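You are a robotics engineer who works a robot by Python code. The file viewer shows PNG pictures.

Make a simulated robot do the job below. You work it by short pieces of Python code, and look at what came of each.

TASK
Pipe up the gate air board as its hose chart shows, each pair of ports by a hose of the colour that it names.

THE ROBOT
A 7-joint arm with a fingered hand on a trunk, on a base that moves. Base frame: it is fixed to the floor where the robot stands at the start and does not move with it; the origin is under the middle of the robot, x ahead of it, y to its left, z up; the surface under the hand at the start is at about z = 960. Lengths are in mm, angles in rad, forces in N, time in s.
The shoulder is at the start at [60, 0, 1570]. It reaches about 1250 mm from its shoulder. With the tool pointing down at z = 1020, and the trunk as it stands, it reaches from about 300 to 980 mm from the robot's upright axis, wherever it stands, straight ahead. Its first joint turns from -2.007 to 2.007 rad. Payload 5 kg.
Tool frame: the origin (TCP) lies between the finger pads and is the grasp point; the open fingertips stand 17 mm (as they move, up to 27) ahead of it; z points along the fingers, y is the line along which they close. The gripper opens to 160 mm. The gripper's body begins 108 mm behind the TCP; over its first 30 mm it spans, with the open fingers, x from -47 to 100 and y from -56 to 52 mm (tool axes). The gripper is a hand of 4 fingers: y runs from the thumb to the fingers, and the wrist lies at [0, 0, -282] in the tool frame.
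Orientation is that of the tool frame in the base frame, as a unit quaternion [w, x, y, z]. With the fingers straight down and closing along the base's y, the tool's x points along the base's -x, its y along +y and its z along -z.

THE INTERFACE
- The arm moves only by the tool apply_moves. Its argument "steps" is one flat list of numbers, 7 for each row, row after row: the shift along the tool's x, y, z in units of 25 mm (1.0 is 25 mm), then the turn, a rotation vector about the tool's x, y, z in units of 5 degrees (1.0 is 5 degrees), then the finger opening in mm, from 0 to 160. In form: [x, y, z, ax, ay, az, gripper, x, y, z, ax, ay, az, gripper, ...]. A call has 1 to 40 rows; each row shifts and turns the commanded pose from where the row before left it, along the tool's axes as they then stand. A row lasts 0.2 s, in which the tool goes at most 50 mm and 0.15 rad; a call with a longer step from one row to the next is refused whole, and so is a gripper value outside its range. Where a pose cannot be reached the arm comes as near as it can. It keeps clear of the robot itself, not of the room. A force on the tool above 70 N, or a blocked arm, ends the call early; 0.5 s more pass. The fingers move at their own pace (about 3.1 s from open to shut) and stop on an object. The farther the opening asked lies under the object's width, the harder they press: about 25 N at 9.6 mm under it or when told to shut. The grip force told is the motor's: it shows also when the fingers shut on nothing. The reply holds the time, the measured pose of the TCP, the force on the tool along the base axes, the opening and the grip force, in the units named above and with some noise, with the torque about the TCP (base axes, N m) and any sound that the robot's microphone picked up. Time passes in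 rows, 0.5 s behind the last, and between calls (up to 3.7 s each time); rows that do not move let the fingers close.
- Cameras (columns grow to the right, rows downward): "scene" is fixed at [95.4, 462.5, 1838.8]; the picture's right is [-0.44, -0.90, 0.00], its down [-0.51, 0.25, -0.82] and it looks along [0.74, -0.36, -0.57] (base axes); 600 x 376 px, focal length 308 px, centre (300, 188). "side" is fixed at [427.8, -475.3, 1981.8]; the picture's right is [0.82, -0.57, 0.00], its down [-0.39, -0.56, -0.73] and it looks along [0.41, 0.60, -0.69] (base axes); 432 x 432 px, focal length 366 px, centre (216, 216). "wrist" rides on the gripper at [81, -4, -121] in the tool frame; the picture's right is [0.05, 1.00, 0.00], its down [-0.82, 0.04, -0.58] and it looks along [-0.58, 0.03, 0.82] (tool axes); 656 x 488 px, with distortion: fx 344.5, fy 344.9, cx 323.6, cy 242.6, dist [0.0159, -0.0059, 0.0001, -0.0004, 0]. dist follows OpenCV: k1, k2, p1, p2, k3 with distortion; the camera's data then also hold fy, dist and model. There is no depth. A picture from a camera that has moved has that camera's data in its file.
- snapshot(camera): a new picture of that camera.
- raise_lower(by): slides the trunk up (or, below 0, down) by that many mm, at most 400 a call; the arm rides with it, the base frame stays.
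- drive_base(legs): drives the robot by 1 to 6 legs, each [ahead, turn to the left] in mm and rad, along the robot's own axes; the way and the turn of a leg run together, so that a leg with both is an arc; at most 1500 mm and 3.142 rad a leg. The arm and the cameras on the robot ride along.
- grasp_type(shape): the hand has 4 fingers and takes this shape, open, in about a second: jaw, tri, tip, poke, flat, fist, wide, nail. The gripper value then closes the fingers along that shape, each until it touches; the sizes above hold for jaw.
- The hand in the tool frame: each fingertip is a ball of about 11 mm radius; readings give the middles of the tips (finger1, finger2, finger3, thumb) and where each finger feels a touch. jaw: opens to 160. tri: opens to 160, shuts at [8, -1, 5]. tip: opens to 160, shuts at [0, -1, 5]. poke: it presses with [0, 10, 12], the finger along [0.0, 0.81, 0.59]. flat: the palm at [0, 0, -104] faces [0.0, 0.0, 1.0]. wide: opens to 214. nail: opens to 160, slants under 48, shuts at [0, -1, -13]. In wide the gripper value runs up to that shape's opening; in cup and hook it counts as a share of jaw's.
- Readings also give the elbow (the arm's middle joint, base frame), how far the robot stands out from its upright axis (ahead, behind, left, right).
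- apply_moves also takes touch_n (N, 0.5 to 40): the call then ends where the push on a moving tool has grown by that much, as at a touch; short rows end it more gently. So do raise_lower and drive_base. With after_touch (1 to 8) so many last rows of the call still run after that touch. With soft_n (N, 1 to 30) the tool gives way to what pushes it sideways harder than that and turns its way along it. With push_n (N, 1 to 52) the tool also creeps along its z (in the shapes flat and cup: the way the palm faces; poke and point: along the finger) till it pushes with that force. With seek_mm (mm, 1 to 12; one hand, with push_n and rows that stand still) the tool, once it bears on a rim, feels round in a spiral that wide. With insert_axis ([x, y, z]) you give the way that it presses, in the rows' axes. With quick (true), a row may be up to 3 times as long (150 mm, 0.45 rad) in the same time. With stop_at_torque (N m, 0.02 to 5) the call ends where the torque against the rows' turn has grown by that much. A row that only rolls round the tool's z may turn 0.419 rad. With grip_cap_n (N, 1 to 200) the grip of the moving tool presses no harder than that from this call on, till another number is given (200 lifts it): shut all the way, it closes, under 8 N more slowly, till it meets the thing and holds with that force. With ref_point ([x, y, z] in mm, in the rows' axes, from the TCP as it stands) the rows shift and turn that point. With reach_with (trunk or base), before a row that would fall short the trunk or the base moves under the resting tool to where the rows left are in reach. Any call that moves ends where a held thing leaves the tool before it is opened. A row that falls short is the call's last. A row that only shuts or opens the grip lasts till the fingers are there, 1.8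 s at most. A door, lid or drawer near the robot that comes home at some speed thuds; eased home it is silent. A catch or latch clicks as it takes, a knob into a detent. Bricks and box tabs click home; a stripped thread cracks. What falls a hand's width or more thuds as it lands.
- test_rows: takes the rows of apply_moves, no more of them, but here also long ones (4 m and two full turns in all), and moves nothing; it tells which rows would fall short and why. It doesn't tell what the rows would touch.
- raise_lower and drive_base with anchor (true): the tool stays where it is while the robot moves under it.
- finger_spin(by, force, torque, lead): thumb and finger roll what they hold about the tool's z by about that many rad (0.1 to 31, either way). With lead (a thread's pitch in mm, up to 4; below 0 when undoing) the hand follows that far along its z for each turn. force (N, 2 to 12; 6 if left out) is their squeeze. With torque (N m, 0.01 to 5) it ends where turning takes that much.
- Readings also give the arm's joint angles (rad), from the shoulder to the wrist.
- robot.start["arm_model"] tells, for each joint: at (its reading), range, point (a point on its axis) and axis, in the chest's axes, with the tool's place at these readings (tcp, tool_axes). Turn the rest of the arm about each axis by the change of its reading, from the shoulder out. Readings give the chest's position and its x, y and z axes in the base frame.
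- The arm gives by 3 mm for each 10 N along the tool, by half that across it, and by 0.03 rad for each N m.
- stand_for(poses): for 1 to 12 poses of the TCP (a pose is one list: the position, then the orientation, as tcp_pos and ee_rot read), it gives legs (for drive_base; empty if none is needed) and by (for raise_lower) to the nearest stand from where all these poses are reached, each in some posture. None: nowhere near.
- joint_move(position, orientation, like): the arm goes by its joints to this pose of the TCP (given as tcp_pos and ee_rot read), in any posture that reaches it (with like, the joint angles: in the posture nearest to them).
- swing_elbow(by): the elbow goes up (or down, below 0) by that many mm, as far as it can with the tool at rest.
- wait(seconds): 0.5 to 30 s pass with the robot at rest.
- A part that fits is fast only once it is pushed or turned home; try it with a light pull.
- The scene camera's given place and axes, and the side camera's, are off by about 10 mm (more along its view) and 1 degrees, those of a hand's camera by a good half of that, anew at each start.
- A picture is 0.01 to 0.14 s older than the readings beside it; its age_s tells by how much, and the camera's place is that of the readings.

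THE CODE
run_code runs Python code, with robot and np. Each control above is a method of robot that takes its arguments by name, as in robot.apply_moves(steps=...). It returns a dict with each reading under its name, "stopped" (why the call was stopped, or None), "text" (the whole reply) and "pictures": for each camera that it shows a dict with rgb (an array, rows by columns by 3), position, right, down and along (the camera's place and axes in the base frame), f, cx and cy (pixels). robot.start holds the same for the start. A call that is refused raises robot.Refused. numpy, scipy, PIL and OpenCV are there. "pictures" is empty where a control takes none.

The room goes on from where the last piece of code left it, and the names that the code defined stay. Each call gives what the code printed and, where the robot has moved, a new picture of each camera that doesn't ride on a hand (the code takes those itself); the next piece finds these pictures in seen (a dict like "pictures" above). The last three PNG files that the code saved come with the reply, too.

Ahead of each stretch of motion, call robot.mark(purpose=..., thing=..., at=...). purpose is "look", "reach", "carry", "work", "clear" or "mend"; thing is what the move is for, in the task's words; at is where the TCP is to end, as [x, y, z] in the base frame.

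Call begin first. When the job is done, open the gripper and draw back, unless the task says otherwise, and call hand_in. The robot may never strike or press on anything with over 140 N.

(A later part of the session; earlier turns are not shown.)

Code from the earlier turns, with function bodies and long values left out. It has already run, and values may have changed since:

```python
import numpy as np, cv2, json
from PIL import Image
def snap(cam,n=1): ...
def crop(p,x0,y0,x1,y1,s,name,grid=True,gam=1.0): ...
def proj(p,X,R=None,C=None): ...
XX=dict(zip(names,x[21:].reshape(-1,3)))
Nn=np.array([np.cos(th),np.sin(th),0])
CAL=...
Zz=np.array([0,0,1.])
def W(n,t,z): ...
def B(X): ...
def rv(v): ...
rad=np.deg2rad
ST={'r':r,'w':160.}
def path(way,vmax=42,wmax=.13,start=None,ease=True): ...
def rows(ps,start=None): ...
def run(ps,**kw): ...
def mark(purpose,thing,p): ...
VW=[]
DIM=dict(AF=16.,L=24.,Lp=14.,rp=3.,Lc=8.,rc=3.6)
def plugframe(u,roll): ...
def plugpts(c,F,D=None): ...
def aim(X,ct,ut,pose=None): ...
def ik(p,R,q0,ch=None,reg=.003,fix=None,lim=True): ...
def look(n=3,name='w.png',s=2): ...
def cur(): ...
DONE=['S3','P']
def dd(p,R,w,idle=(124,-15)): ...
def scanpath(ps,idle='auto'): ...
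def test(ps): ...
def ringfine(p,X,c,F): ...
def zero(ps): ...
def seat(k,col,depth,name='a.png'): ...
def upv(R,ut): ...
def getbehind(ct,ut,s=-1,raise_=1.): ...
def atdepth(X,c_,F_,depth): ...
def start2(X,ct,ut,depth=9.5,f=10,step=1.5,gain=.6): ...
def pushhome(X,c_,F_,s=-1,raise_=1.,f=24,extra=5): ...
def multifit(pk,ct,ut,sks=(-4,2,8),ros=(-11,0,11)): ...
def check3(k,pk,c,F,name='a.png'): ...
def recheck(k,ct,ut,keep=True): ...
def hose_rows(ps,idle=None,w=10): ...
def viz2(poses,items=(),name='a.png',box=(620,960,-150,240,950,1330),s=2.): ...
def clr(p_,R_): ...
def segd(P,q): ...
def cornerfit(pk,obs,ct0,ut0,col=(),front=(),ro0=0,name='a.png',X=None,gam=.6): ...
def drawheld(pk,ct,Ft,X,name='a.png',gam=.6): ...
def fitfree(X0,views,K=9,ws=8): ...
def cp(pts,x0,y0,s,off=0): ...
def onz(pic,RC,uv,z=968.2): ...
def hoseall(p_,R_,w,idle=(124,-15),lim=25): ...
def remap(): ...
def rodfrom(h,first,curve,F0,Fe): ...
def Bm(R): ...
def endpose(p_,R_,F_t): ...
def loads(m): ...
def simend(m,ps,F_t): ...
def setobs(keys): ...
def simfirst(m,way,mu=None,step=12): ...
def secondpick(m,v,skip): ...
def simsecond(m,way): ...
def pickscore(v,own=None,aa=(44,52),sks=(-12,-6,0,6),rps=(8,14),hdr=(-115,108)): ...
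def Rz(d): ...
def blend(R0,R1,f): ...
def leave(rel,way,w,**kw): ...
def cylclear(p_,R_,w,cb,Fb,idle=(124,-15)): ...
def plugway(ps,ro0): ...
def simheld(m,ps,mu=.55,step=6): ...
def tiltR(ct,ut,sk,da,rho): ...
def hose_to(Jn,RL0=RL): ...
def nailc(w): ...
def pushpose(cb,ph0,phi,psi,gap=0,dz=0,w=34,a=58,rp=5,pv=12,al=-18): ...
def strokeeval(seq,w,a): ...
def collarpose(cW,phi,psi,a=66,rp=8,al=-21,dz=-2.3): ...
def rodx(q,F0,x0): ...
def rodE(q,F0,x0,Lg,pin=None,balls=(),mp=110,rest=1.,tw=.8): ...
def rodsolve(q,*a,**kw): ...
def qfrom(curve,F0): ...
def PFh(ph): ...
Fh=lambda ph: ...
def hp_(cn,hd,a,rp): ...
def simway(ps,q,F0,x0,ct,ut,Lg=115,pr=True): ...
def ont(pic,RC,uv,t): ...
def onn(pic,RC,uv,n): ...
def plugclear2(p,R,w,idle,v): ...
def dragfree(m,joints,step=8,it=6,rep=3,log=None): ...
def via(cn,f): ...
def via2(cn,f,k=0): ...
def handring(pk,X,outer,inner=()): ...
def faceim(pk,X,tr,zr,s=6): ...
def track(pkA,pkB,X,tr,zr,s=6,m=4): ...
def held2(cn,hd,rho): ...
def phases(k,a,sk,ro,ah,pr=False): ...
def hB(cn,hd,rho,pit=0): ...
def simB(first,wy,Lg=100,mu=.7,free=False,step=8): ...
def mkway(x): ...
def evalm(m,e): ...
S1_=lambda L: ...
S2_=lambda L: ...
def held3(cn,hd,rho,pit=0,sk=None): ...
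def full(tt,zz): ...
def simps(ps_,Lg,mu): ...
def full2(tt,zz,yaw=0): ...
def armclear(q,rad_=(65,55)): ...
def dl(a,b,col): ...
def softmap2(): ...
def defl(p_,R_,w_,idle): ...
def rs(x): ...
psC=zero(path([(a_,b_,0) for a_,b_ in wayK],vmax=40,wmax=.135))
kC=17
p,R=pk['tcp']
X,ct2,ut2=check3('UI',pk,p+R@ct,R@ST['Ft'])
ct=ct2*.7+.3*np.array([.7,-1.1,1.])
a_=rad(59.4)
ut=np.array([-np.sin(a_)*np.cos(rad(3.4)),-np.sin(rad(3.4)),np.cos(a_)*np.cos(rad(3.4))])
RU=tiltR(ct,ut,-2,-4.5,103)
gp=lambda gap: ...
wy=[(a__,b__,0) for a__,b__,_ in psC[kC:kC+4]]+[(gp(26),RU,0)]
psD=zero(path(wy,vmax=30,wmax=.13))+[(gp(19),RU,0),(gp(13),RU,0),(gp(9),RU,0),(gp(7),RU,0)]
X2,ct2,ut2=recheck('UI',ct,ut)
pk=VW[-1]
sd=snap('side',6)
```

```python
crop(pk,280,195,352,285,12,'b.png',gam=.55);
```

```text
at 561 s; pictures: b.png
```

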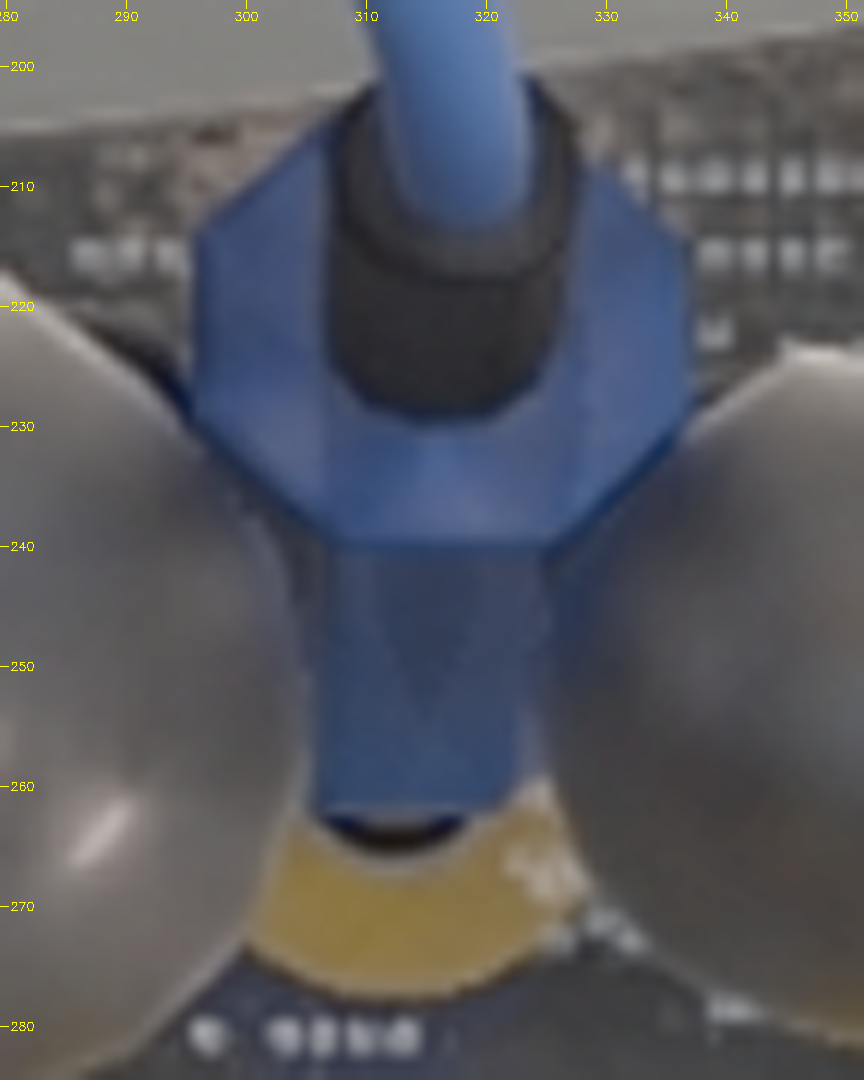

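```python
obs=[(-1,(295.7,213.7)),(-1,(295.4,229.6)),(-1,(306.8,240.2)),(-1,(325.4,240.2)),(-1,(337.2,229.2)),(-1,(337,214.6)),(1,(321,262.2)),(1,(305.6,262.4))]
Xh=handring(pk,X2,[(300.2,273.3),(305,276.2),(312.5,277.8),(319,276.7),(324.5,273.8)],[(312.3,266.3),(308,265),(317,264.8)])
c_,F_=cornerfit(pk,obs,ct,ut,col=[(306.4,222),(306.8,210),(328,210),(326.3,221),(316,229.6),(310,227.7),(322,227.7)],front=[(309,262.5),(317,262.4)],X=Xh)
p,R=pk['tcp']; ct3,ut3=R.T@(c_-p),R.T@F_[:,0]
aim(Xh,ct3,ut3); aim(Xh,ct,ut); print(B(Xh))
```

```text
ring shift [-0.12  0.02] res [-0.03 -0.03  0.01 -0.    0.04 -0.01  0.06 -0.03]
res [-0.5 -1.  -0.4 -1.9  1.6 -0.2 -0.4  0.1 -0.2 -0.  -0.9 -1.5  0.   0.3  0.4  0.  -0.5 -0.6 -0.6 -0.9  1.2  0.2  1.7 -0.2  0.3] collar 3.7 8.8
ct [ 1.  -0.9  1.8] a 59.1 skew -1.6
pin tip - port (n,t,z) [-6.9 -1.  -0.7] yaw,pitch -4.3 -0.4
pin tip - port (n,t,z) [-6.  -1.3 -1.6] yaw,pitch -4.2 -2.2
[ 927.12554621  154.50530765 1323.48644787]
at 561 s; pictures: a.png
```

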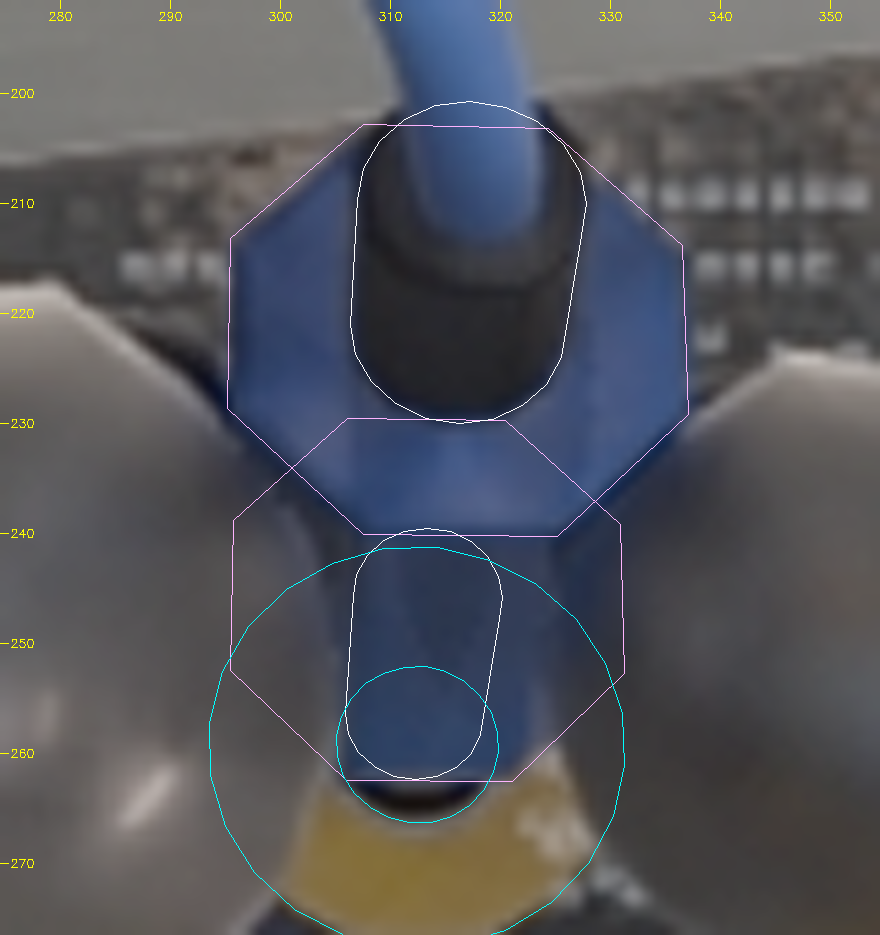

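```python
ct=ct3*.75+ct*.25; ut=ut3*.75+ut*.25; ut/=np.linalg.norm(ut); ST['Ft']=R.T@F_; X=Xh
mark('work','blue hose plug into UP VALVE IN',cur()[0]+Nn*16)
dep=start2(X,ct,ut,depth=9.2,f=9)
pk=look(6,'w.png'); drawheld(pk,ct,ST['Ft'],X,'a.png')
```

```text
t 563.3 stop None ntz [ 907.6  155.2 1326.1] F [-7.9  0.6 -0.4] M [-0.01, 0.03, 0.03] w 3.6 gf 16.8 q [-0.25, 0.897, -0.124, 1.707, -0.953, -1.531, 0.588]
    fingertips: [[30.1, 96.1, 4.8], [0.1, 13.2, -11.2], [-29.5, 94.4, 5.3], [-0.4, -16.9, -13.8]] | touch: [-, [2.9, 6.8, -2.1], -, [3.0, -9.6, -1.2]] | joints allow a turn about the tool's z of: [2.618, -4.712]
depth about 7.2
at 563 s; pictures: scene, side, w.png, a.png
```

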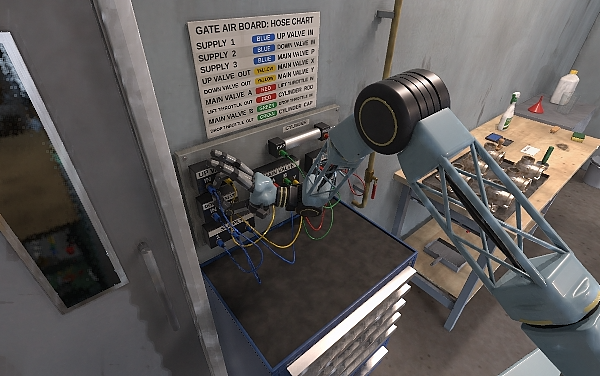

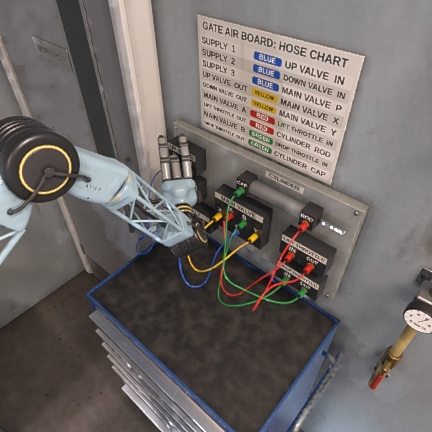

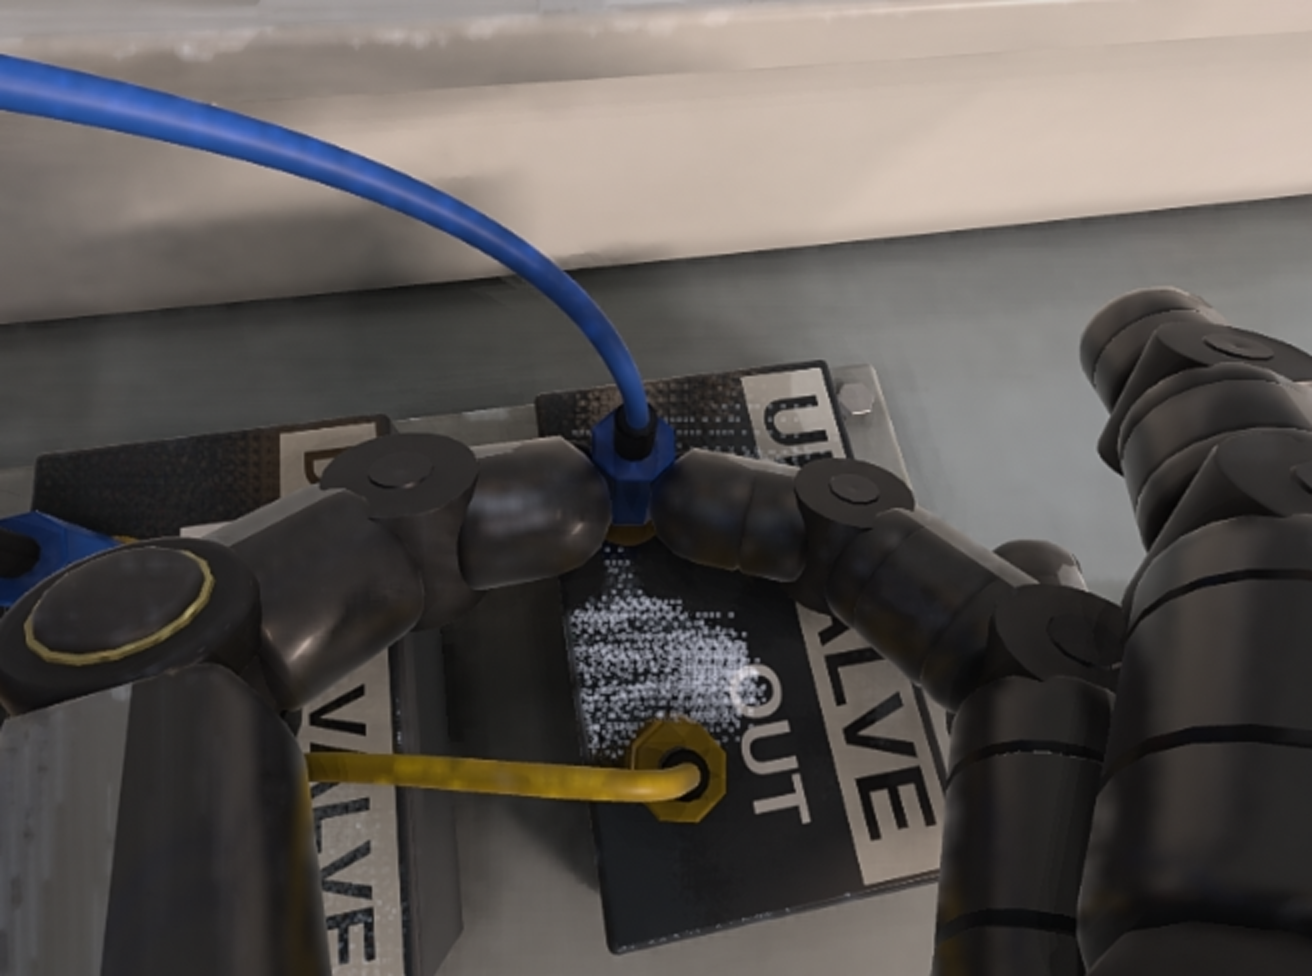

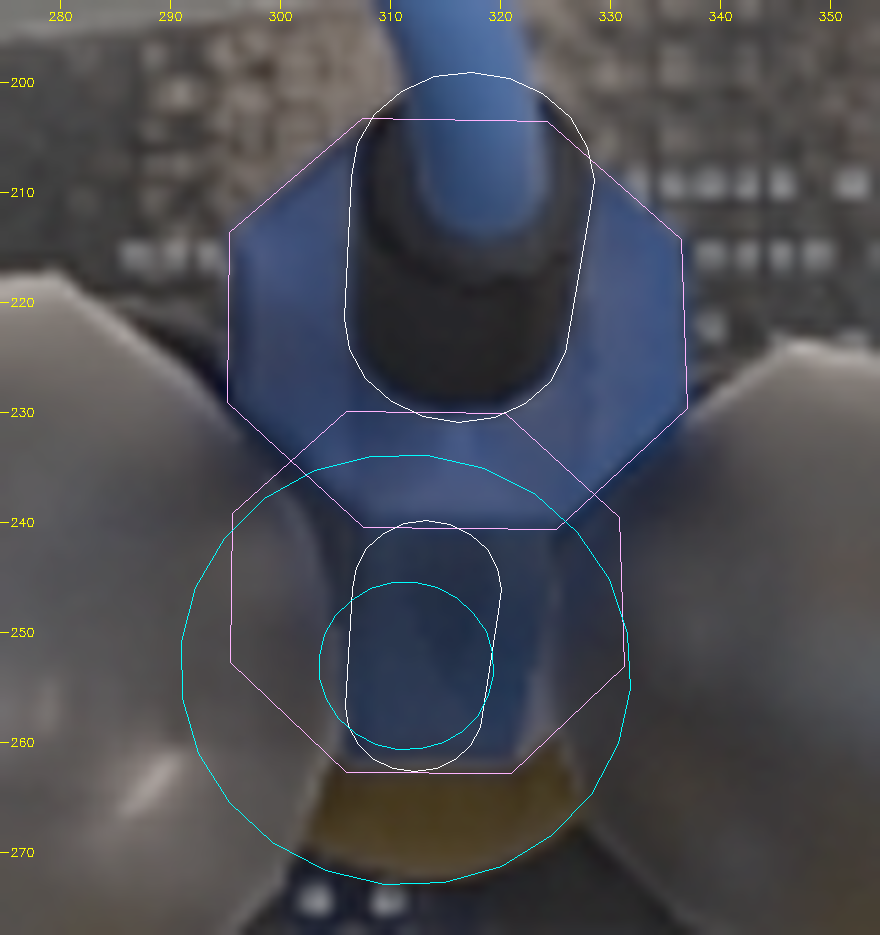

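```python
p,R=cur(); ua=ut*.6+.4*(R.T@Nn); ua/=np.linalg.norm(ua)
gb=getbehind(ct,ua); print(scanpath(gb))
run(gb,grip_cap_n=17)
X,c_,F_=seat('UI','B',6.8)
crop(VW[-1],0,0,656,488,2,'w.png',grid=False);
```

```text
shift [-21.4   5.4   0.7]
[(-9, 'th', 'UX', 3), (13, 'nails', 'UP', 0), (19, 'th', 'DOWN', 0), (20, 'th', 'plugDO', 1), (25, 'th', 'plugDI', 2), (26, 'th', 'SD', 0)]
t 565.8 stop None ntz [ 889.5  159.4 1326.8] F [-0.3  0.3  0.2] M [-0.03, -0.02, -0.03] w 4.9 gf 0.1 q [-0.253, 0.874, -0.119, 1.766, -0.948, -1.545, 0.555]
    fingertips: [[29.8, 122.3, -11.9], [-0.7, 11.7, -12.8], [-30.2, 125.1, -14.7], [0.0, -16.4, -14.2]] | joints allow a turn about the tool's z of: [2.618, -4.712]
no rings
fine plug [ 908.1  156.2 1323.2] phi,pitch,roll [-1.7  1.9  9.4] n 50 med 0.08 sd [0.6 0.3 0.1 0.2 0.3 0.5]
tip-port [7.3 1.5 0.1] back face in tool [-8.5 -1.4  2. ] pinch y -0.9
at 566 s; pictures: scene, side, a.png, w.png
```

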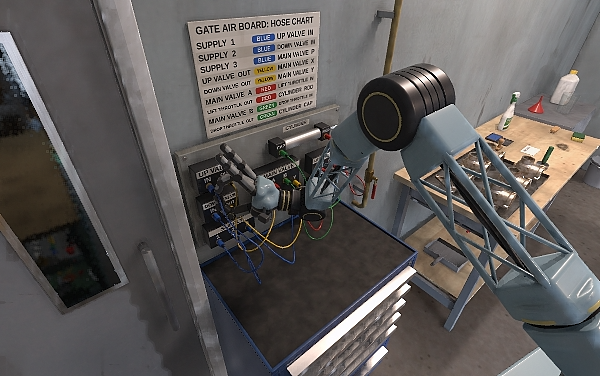

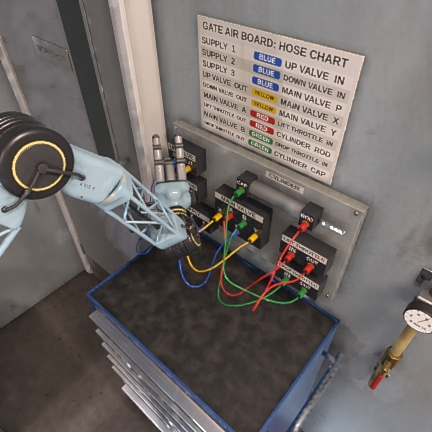

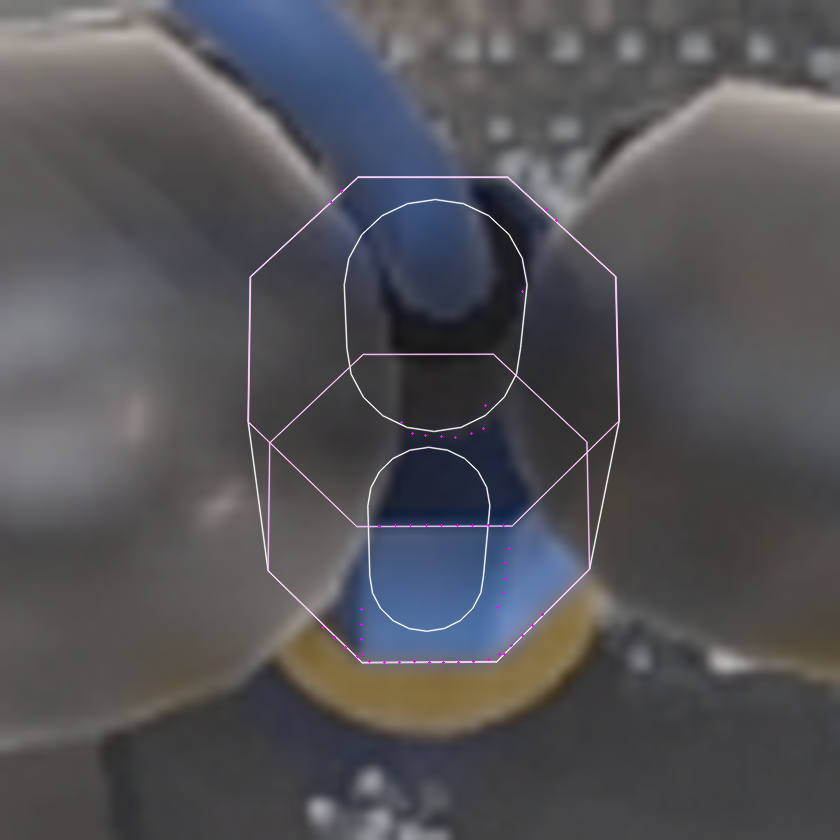

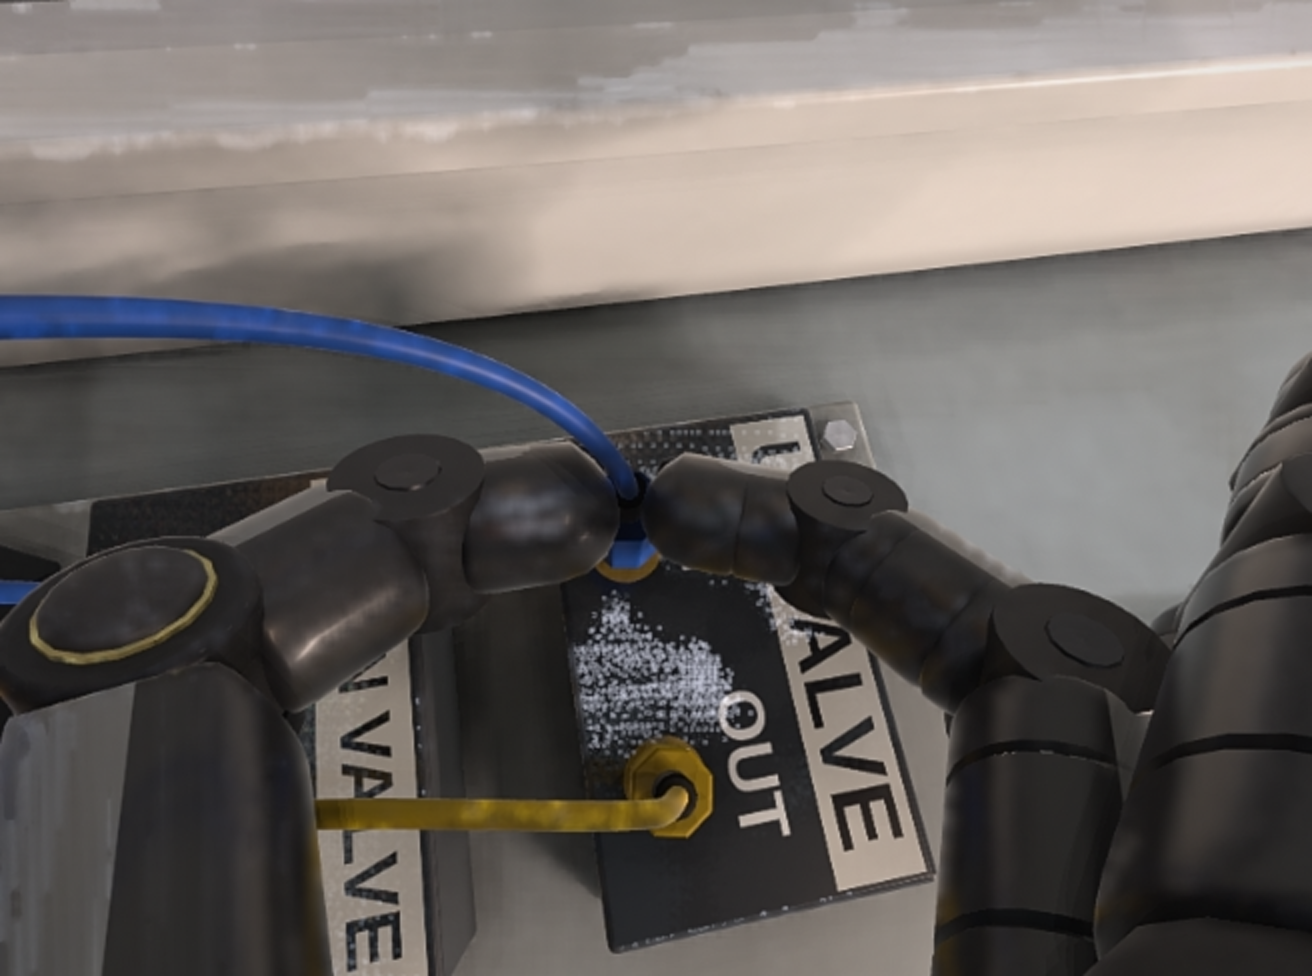

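```python
pk=VW[-1]
X=ringfine(pk,Xh,c_,F_); print(B(X))
if np.linalg.norm(X-Xh)>2: X=Xh
ok=pushhome(X,atdepth(X,c_,F_,6.8),F_); print(ok)
if ok: DONE.append('UI')
pk=look(4,'w.png')
```

```text
ring shift [0.88 0.27] n 22 med 0.05
[ 927.12554621  155.38544115 1323.75844785]
gap 1.3 side [-0.  -0.2 -0.5] axis [-0.  -1.2  0.5] push 13.7
t 568.2 stop None ntz [ 899.1  159.5 1327.7] F [-12.5   0.6  -1.9] M [0.02, 0.1, -0.08] w 5.3 gf 0.1 q [-0.25, 0.887, -0.117, 1.735, -0.949, -1.531, 0.574]
    fingertips: [[28.7, 124.2, -14.4], [0.9, 13.4, -11.8], [-30.2, 125.1, -14.7], [0.1, -15.5, -13.5]] | touch: [-, -, -, [-6.8, -7.1, -1.5]] | joints allow a turn about the tool's z of: [2.618, -4.712] | heard: snap
True
at 568 s; pictures: scene, side, w.png
```

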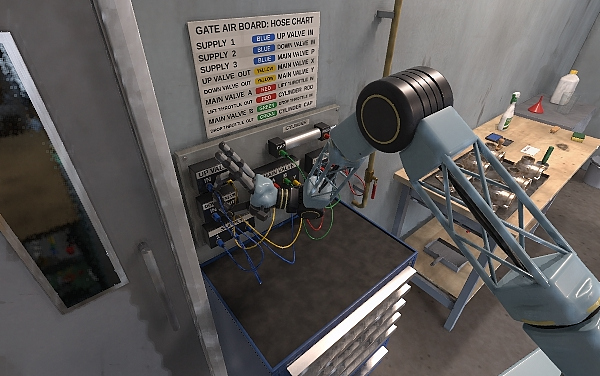

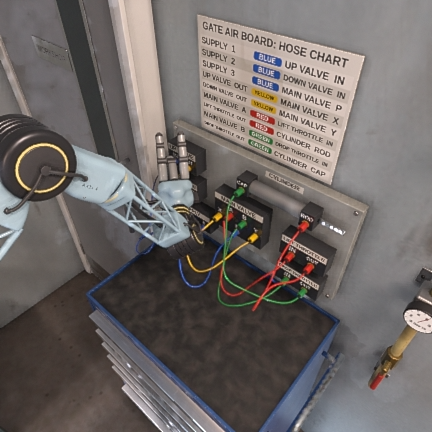

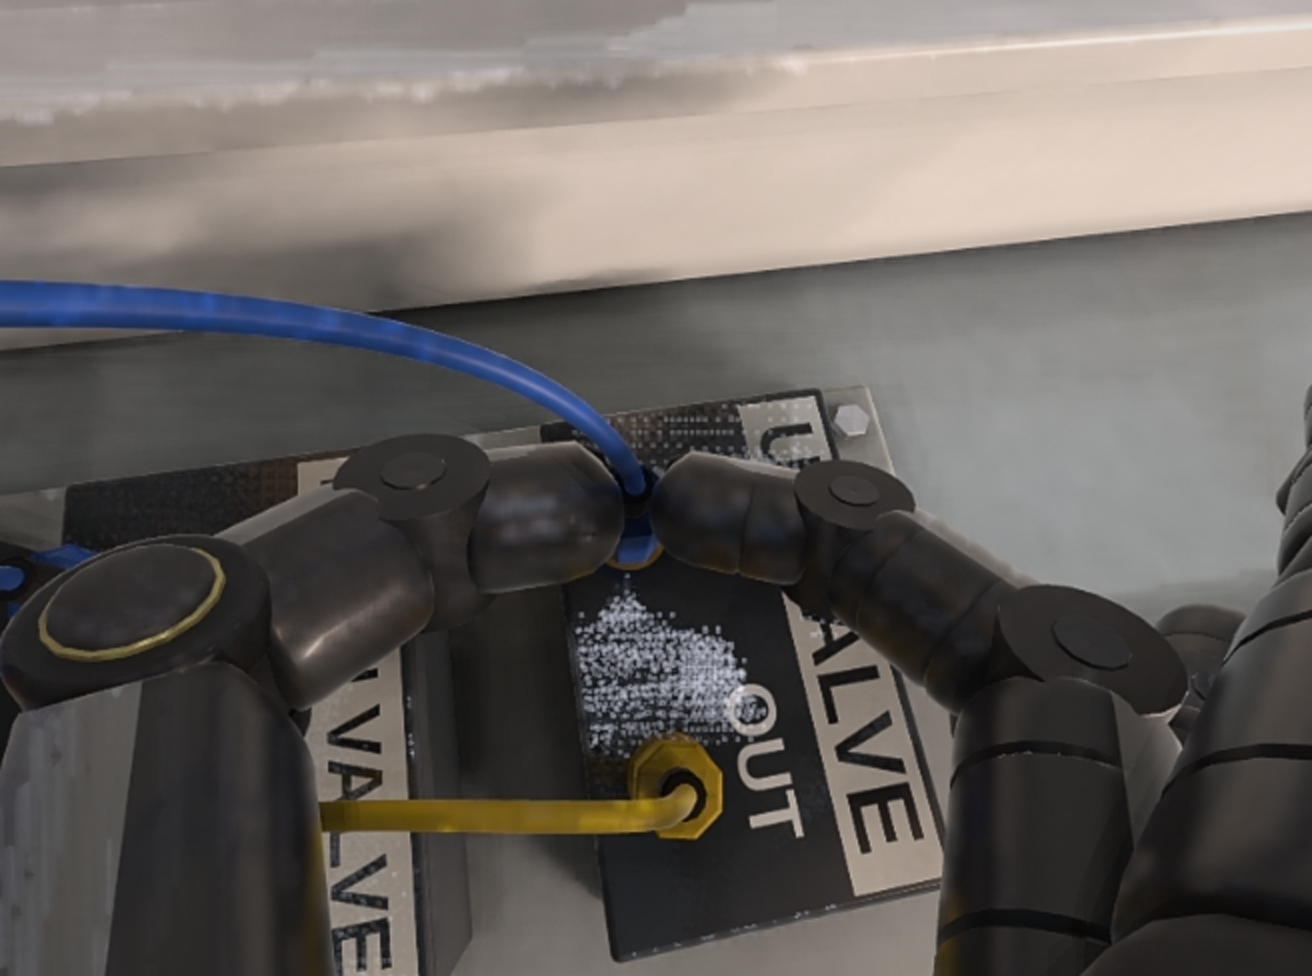

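```python
p,R=cur(); up_=upv(R,R.T@Nn); print(B(up_))
r1=(p-Nn*4,R,12); r2=(p-Nn*15+up_*8,R,15); r3=(p-Nn*36+up_*16+Zz*3,R,18)
Rf=rv(Zz*rad(-6))@rv(Nn*rad(0))@R
way=[r3,(W(810,132,1340),R,22),(W(735,105,1362),R,50),(W(660,70,1375),Rf,120),(W(590,35,1380),Rf,160)]
psE=leave([r1,r2],way,160,vmax=38,wmax=.12)
psE+=[(psE[-1][0],psE[-1][1],160)]*2
for p_,R_,w_ in psE: print(B(p_).round(),round(w_),dd(p_,R_,int(min(max(w_,6),60)//2*2)))
print(robot.test_rows(steps=rows(psE))['text'])
q=np.array(ST['r']['joint angles'])
for p_,R_,w_ in psE[::3]:
    q,e=ik(p_,R_,q); print(np.round(q,2),round(e,4),armclear(q))
```

```text
[-0.        -0.9757451 -0.2189098]
[ 895.  158. 1323.] 12 ([(-2, 'nails', 'plugUI'), (25, 'nails', 'UP')], [(-1, 'th', 'UX'), (26, 'th', 'SD')])
[ 884.  151. 1322.] 15 ([(4, 'nails', 'plugUI'), (25, 'f2', 'plugUO')], [(-4, 'th', 'UX'), (32, 'th', 'DY')])
[ 869.  145. 1323.] 17 ([(19, 'nails', 'plugUI'), (32, 'f2', 'plugUO')], [(-11, 'th', 'UX'), (36, 'th', 'DY')])
[ 842.  139. 1330.] 20 ([(46, 'nails', 'plugUI'), (53, 'nails', 'plugUO')], [(-5, 'th', 'UX'), (54, 'th', 'DY')])
[ 811.  132. 1340.] 22 ([(78, 'nails', 'plugUI'), (81, 'nails', 'plugUO')], [(27, 'th', 'UX'), (81, 'th', 'DY')])
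[ 780.  121. 1349.] 33 ([(99, 'f2', 'tray'), (109, 'nails', 'plugUO')], [(53, 'th', 'UX'), (107, 'th', 'DY')])
[ 749.  110. 1358.] 45 ([(99, 'f2', 'tray'), (138, 'nails', 'plugUO')], [(82, 'th', 'UX'), (135, 'th', 'DY')])
[ 718.   97. 1365.] 66 ([(99, 'f2', 'tray'), (169, 'nails', 'plugUO')], [(107, 'th', 'UX'), (161, 'th', 'DY')])
[ 687.   83. 1370.] 94 ([(99, 'f2', 'tray'), (199, 'nails', 'plugUO')], [(130, 'th', 'UX'), (186, 'th', 'SD')])
[ 657.   68. 1375.] 122 ([(99, 'f2', 'tray'), (230, 'nails', 'plugUO')], [(156, 'th', 'UX'), (210, 'th', 'SD')])
[ 627.   53. 1377.] 139 ([(99, 'f2', 'tray'), (262, 'nails', 'plugUO')], [(181, 'th', 'UX'), (233, 'th', 'SD')])
[ 602.   41. 1379.] 153 ([(99, 'f2', 'tray'), (288, 'nails', 'plugUO')], [(201, 'th', 'UX'), (253, 'th', 'SD')])
[ 590.   35. 1380.] 160 ([(99, 'f2', 'tray'), (301, 'nails', 'plugUO')], [(212, 'th', 'UX'), (263, 'th', 'SD')])
[ 590.   35. 1380.] 160 ([(99, 'f2', 'tray'), (301, 'nails', 'plugUO')], [(212, 'th', 'UX'), (263, 'th', 'SD')])
[ 590.   35. 1380.] 160 ([(99, 'f2', 'tray'), (301, 'nails', 'plugUO')], [(212, 'th', 'UX'), (263, 'th', 'SD')])
every row is in reach
fingertips at the last pose, as now bent (base frame): [[534.0, 151.0, 1504.0], [563.0, 163.0, 1393.0], [587.0, 124.0, 1499.0], [562.0, 167.0, 1365.0]]
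[-0.25  0.89 -0.12  1.75 -0.95 -1.54  0.57] 0.0 (array([ 471.,  -15., 1651.]), array([ 732.,  -67., 1273.]), [(82, 'MAIN', 16), (86, 'UP', 16), (87, 'DOWN', 16)])
[-0.23  0.82 -0.14  1.89 -0.98 -1.6   0.51] 0.0 (array([ 452.,  -23., 1677.]), array([ 680.,  -86., 1279.]), [(131, 'MAIN', 16), (142, 'UP', 16), (144, 'DOWN', 16)])
[-0.2   0.69 -0.17  2.13 -1.05 -1.69  0.44] 0.0 (array([ 407.,  -36., 1727.]), array([ 586., -115., 1307.]), [(227, 'MAIN', 16), (232, 'CAPb', 16), (239, 'UP', 16)])
[-0.15  0.57 -0.23  2.39 -1.07 -1.77  0.32] 0.0 (array([ 361.,  -51., 1765.]), array([ 473., -139., 1325.]), [(307, 'rimF', 11), (316, 'tray', 11), (331, 'CAPb', 16)])
[-0.08  0.53 -0.29  2.51 -1.21 -1.85  0.26] 0.0 (array([ 342.,  -72., 1777.]), array([ 405., -172., 1330.]), [(330, 'rimF', 11), (339, 'tray', 11), (351, 'drawers', 11)])
at 568 s; pictures: scene, side
```

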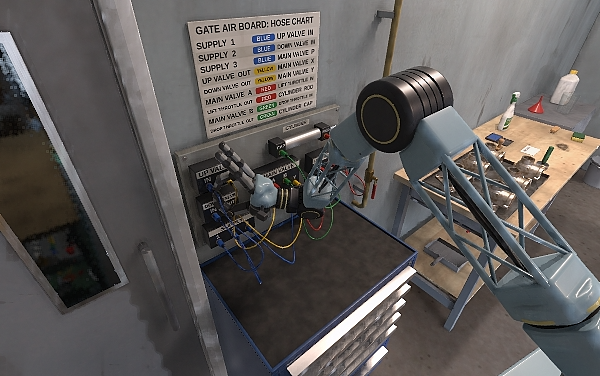

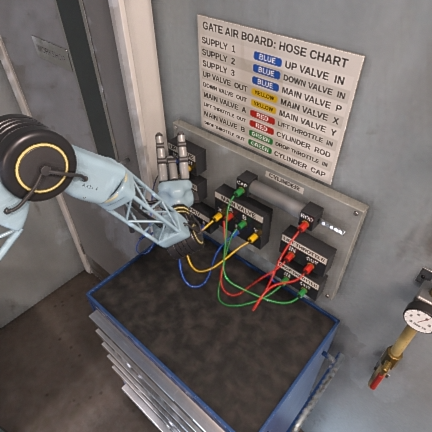

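```python
mark('clear','blue hose plug in UP VALVE IN',psE[-1][0])
r=run(psE)
pk=look(8,None); sd=snap('side',8); sc=snap('scene',8)
im=np.array(crop(pk,0,0,656,488,2,None,grid=False,gam=.8)); Image.fromarray(np.rot90(im,1)).save('w.png')
crop(sd,110,110,350,330,5,'a.png',gam=.8,grid=False); crop(sc,165,95,395,305,5,'b.png',gam=.8,grid=False);
```

```text
t 571.7 stop None ntz [ 594.6   35.9 1381.6] F [-0.2  0.5  0.8] M [0.02, -0.01, 0.01] w 99.8 gf 0.1 q [-0.047, 0.525, -0.25, 2.501, -1.211, -1.829, 0.257]
    mean force: [-0.27, -0.15, 0.39] | fingertips: [[28.7, 124.2, -14.4], [0.3, 54.8, 6.5], [-30.2, 125.1, -14.7], [-0.1, -57.7, 5.5]] | joints allow a turn about the tool's z of: [2.793, -3.316]
at 573 s; pictures: scene, side, w.png, a.png, b.png
```

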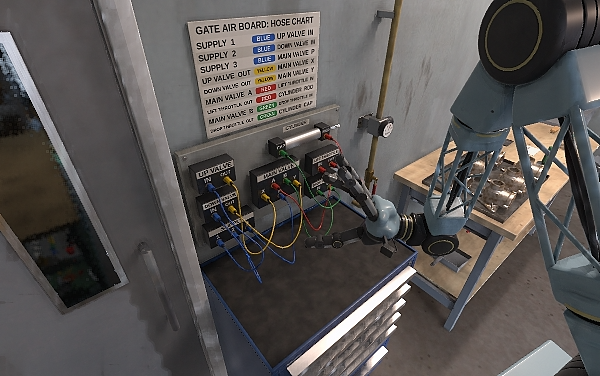

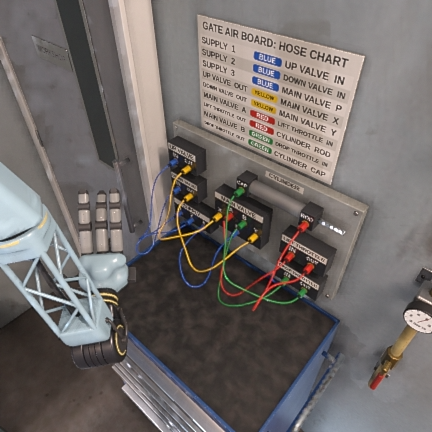

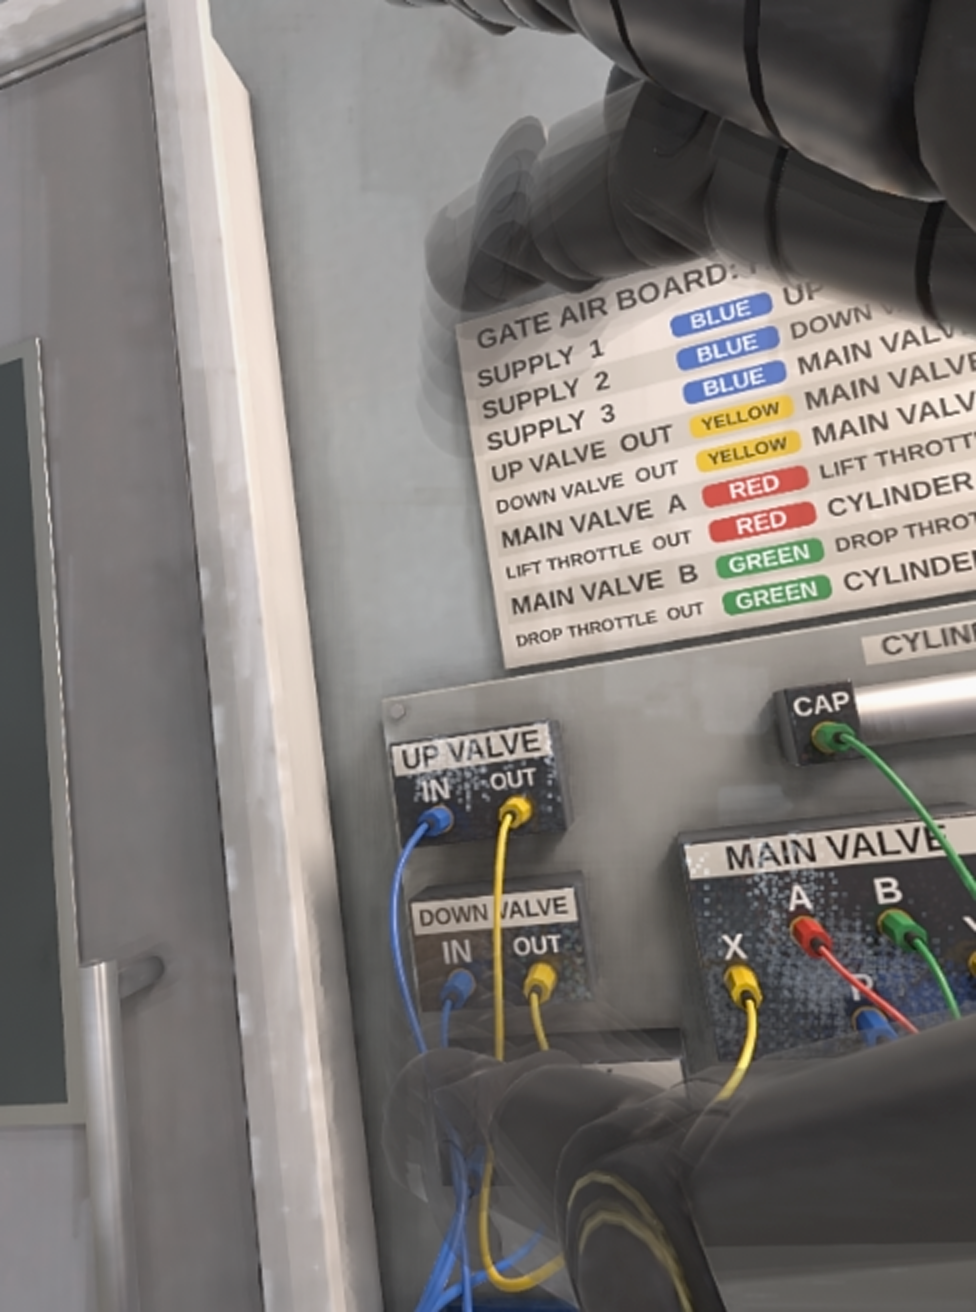

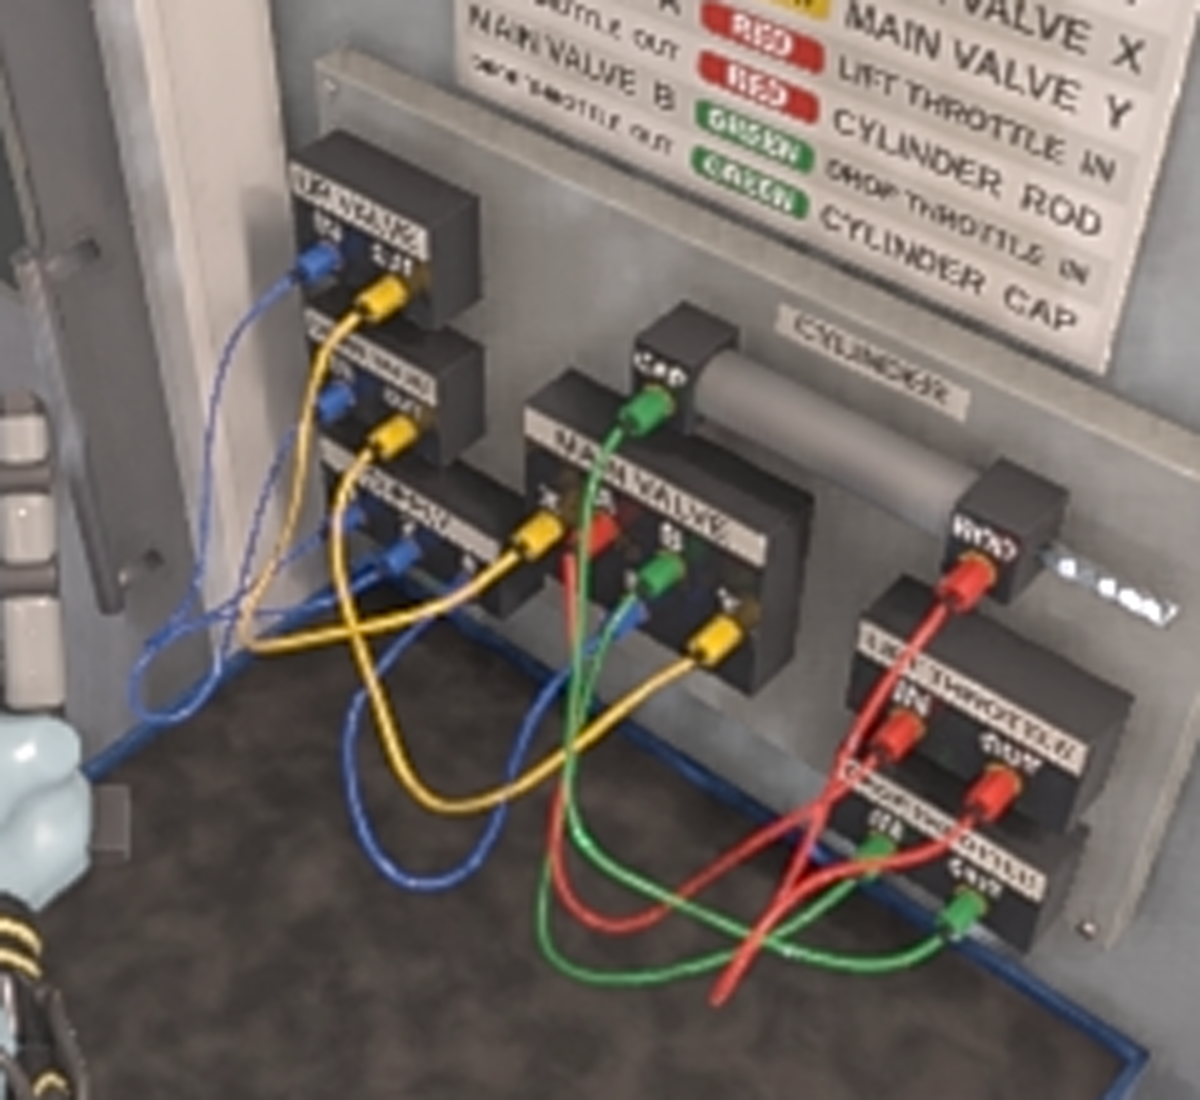

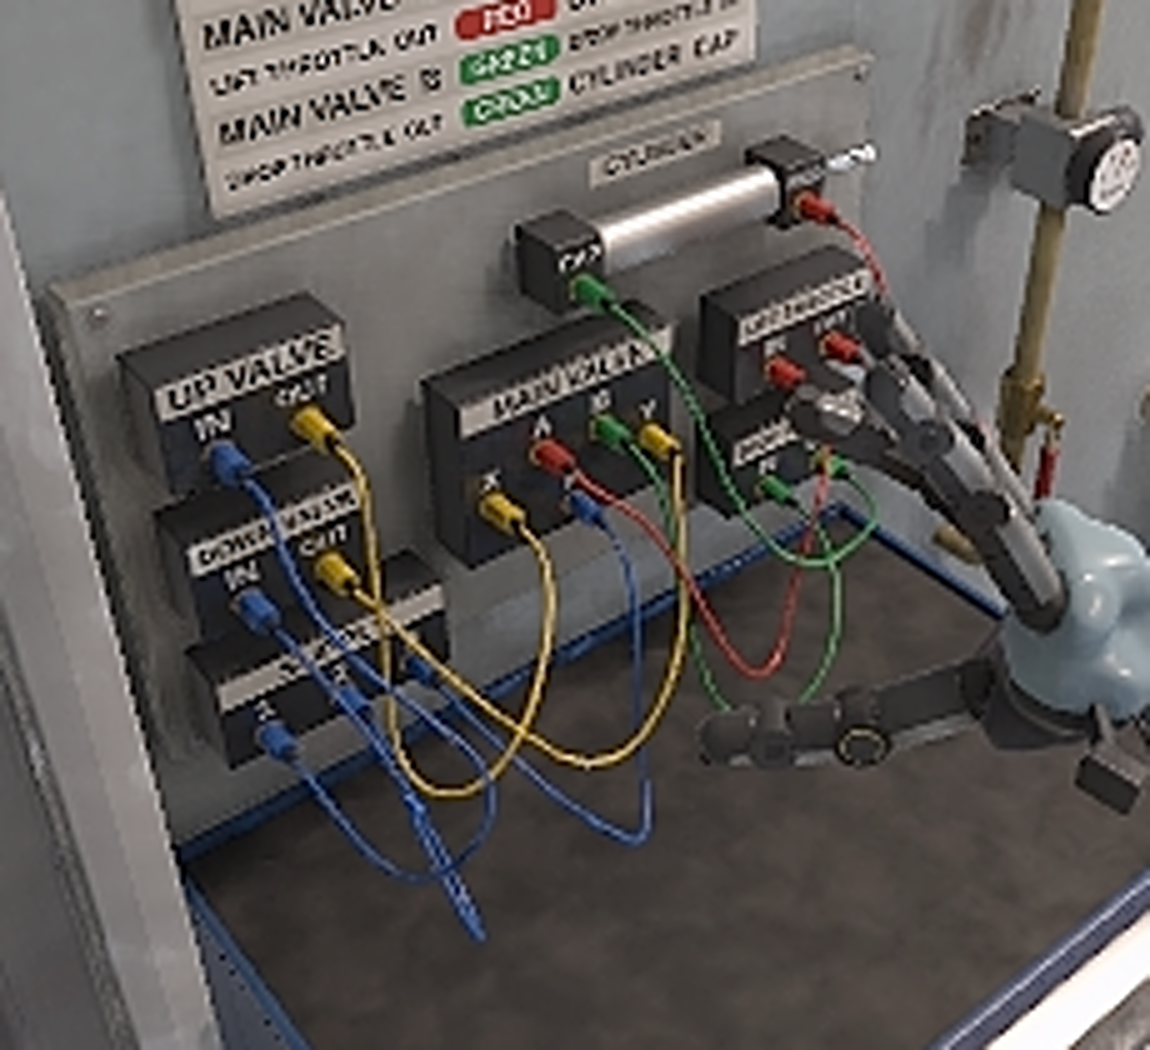

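```python
sd=snap('side',10); sc=snap('scene',10); pk=look(6,None)
ks=['S1','UI','S2','DI','S3','P','UO','X','DO','Y','A','LI','LO','ROD','B','TI','TO','CAP']; print(sorted(DONE)==sorted(ks))
rowsI=[]
for pic,RC,h,s in ((sd,CAL['side'],12,8),(sc,CAL['scene'],12,8)):
    tl=[]
    for k in ks:
        c=XX[k]-Nn*12; m=proj(pic,c,*RC)[0].round().astype(int); x0,y0=m[0]-h,m[1]-h
        im=np.array(crop(pic,x0,y0,x0+2*h,y0+2*h,s,None,grid=False,gam=.75)); b_,p_,c_=plugpts(c,plugframe(Nn,0),DIM)
        cv2.polylines(im,[cv2.convexHull(((proj(pic,b_,*RC)-[x0,y0]+.5)*s).astype(np.int32))],True,(255,255,255),1); cv2.putText(im,k,(3,16),0,.6,(0,255,255),2); tl.append(im)
    rowsI+=[np.hstack(tl[:9]),np.hstack(tl[9:])]
Image.fromarray(np.vstack(rowsI)).save('a.png')
s0=robot.start['pictures']
A_1=np.hstack([s0['scene']['rgb'],sc['rgb']]); A_2=np.hstack([s0['side']['rgb'],sd['rgb']]); A_2=np.pad(A_2,((0,0),(0,A_1.shape[1]-A_2.shape[1]),(0,0)))
Image.fromarray(cv2.resize(np.vstack([A_1,A_2]),None,fx=1.4,fy=1.4,interpolation=cv2.INTER_CUBIC)).save('b.png')
Image.fromarray(np.rot90(np.array(crop(pk,0,0,656,488,2,None,grid=False,gam=.8)),1)).save('w.png')
```

```text
True
at 573 s; pictures: a.png, b.png, w.png
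```

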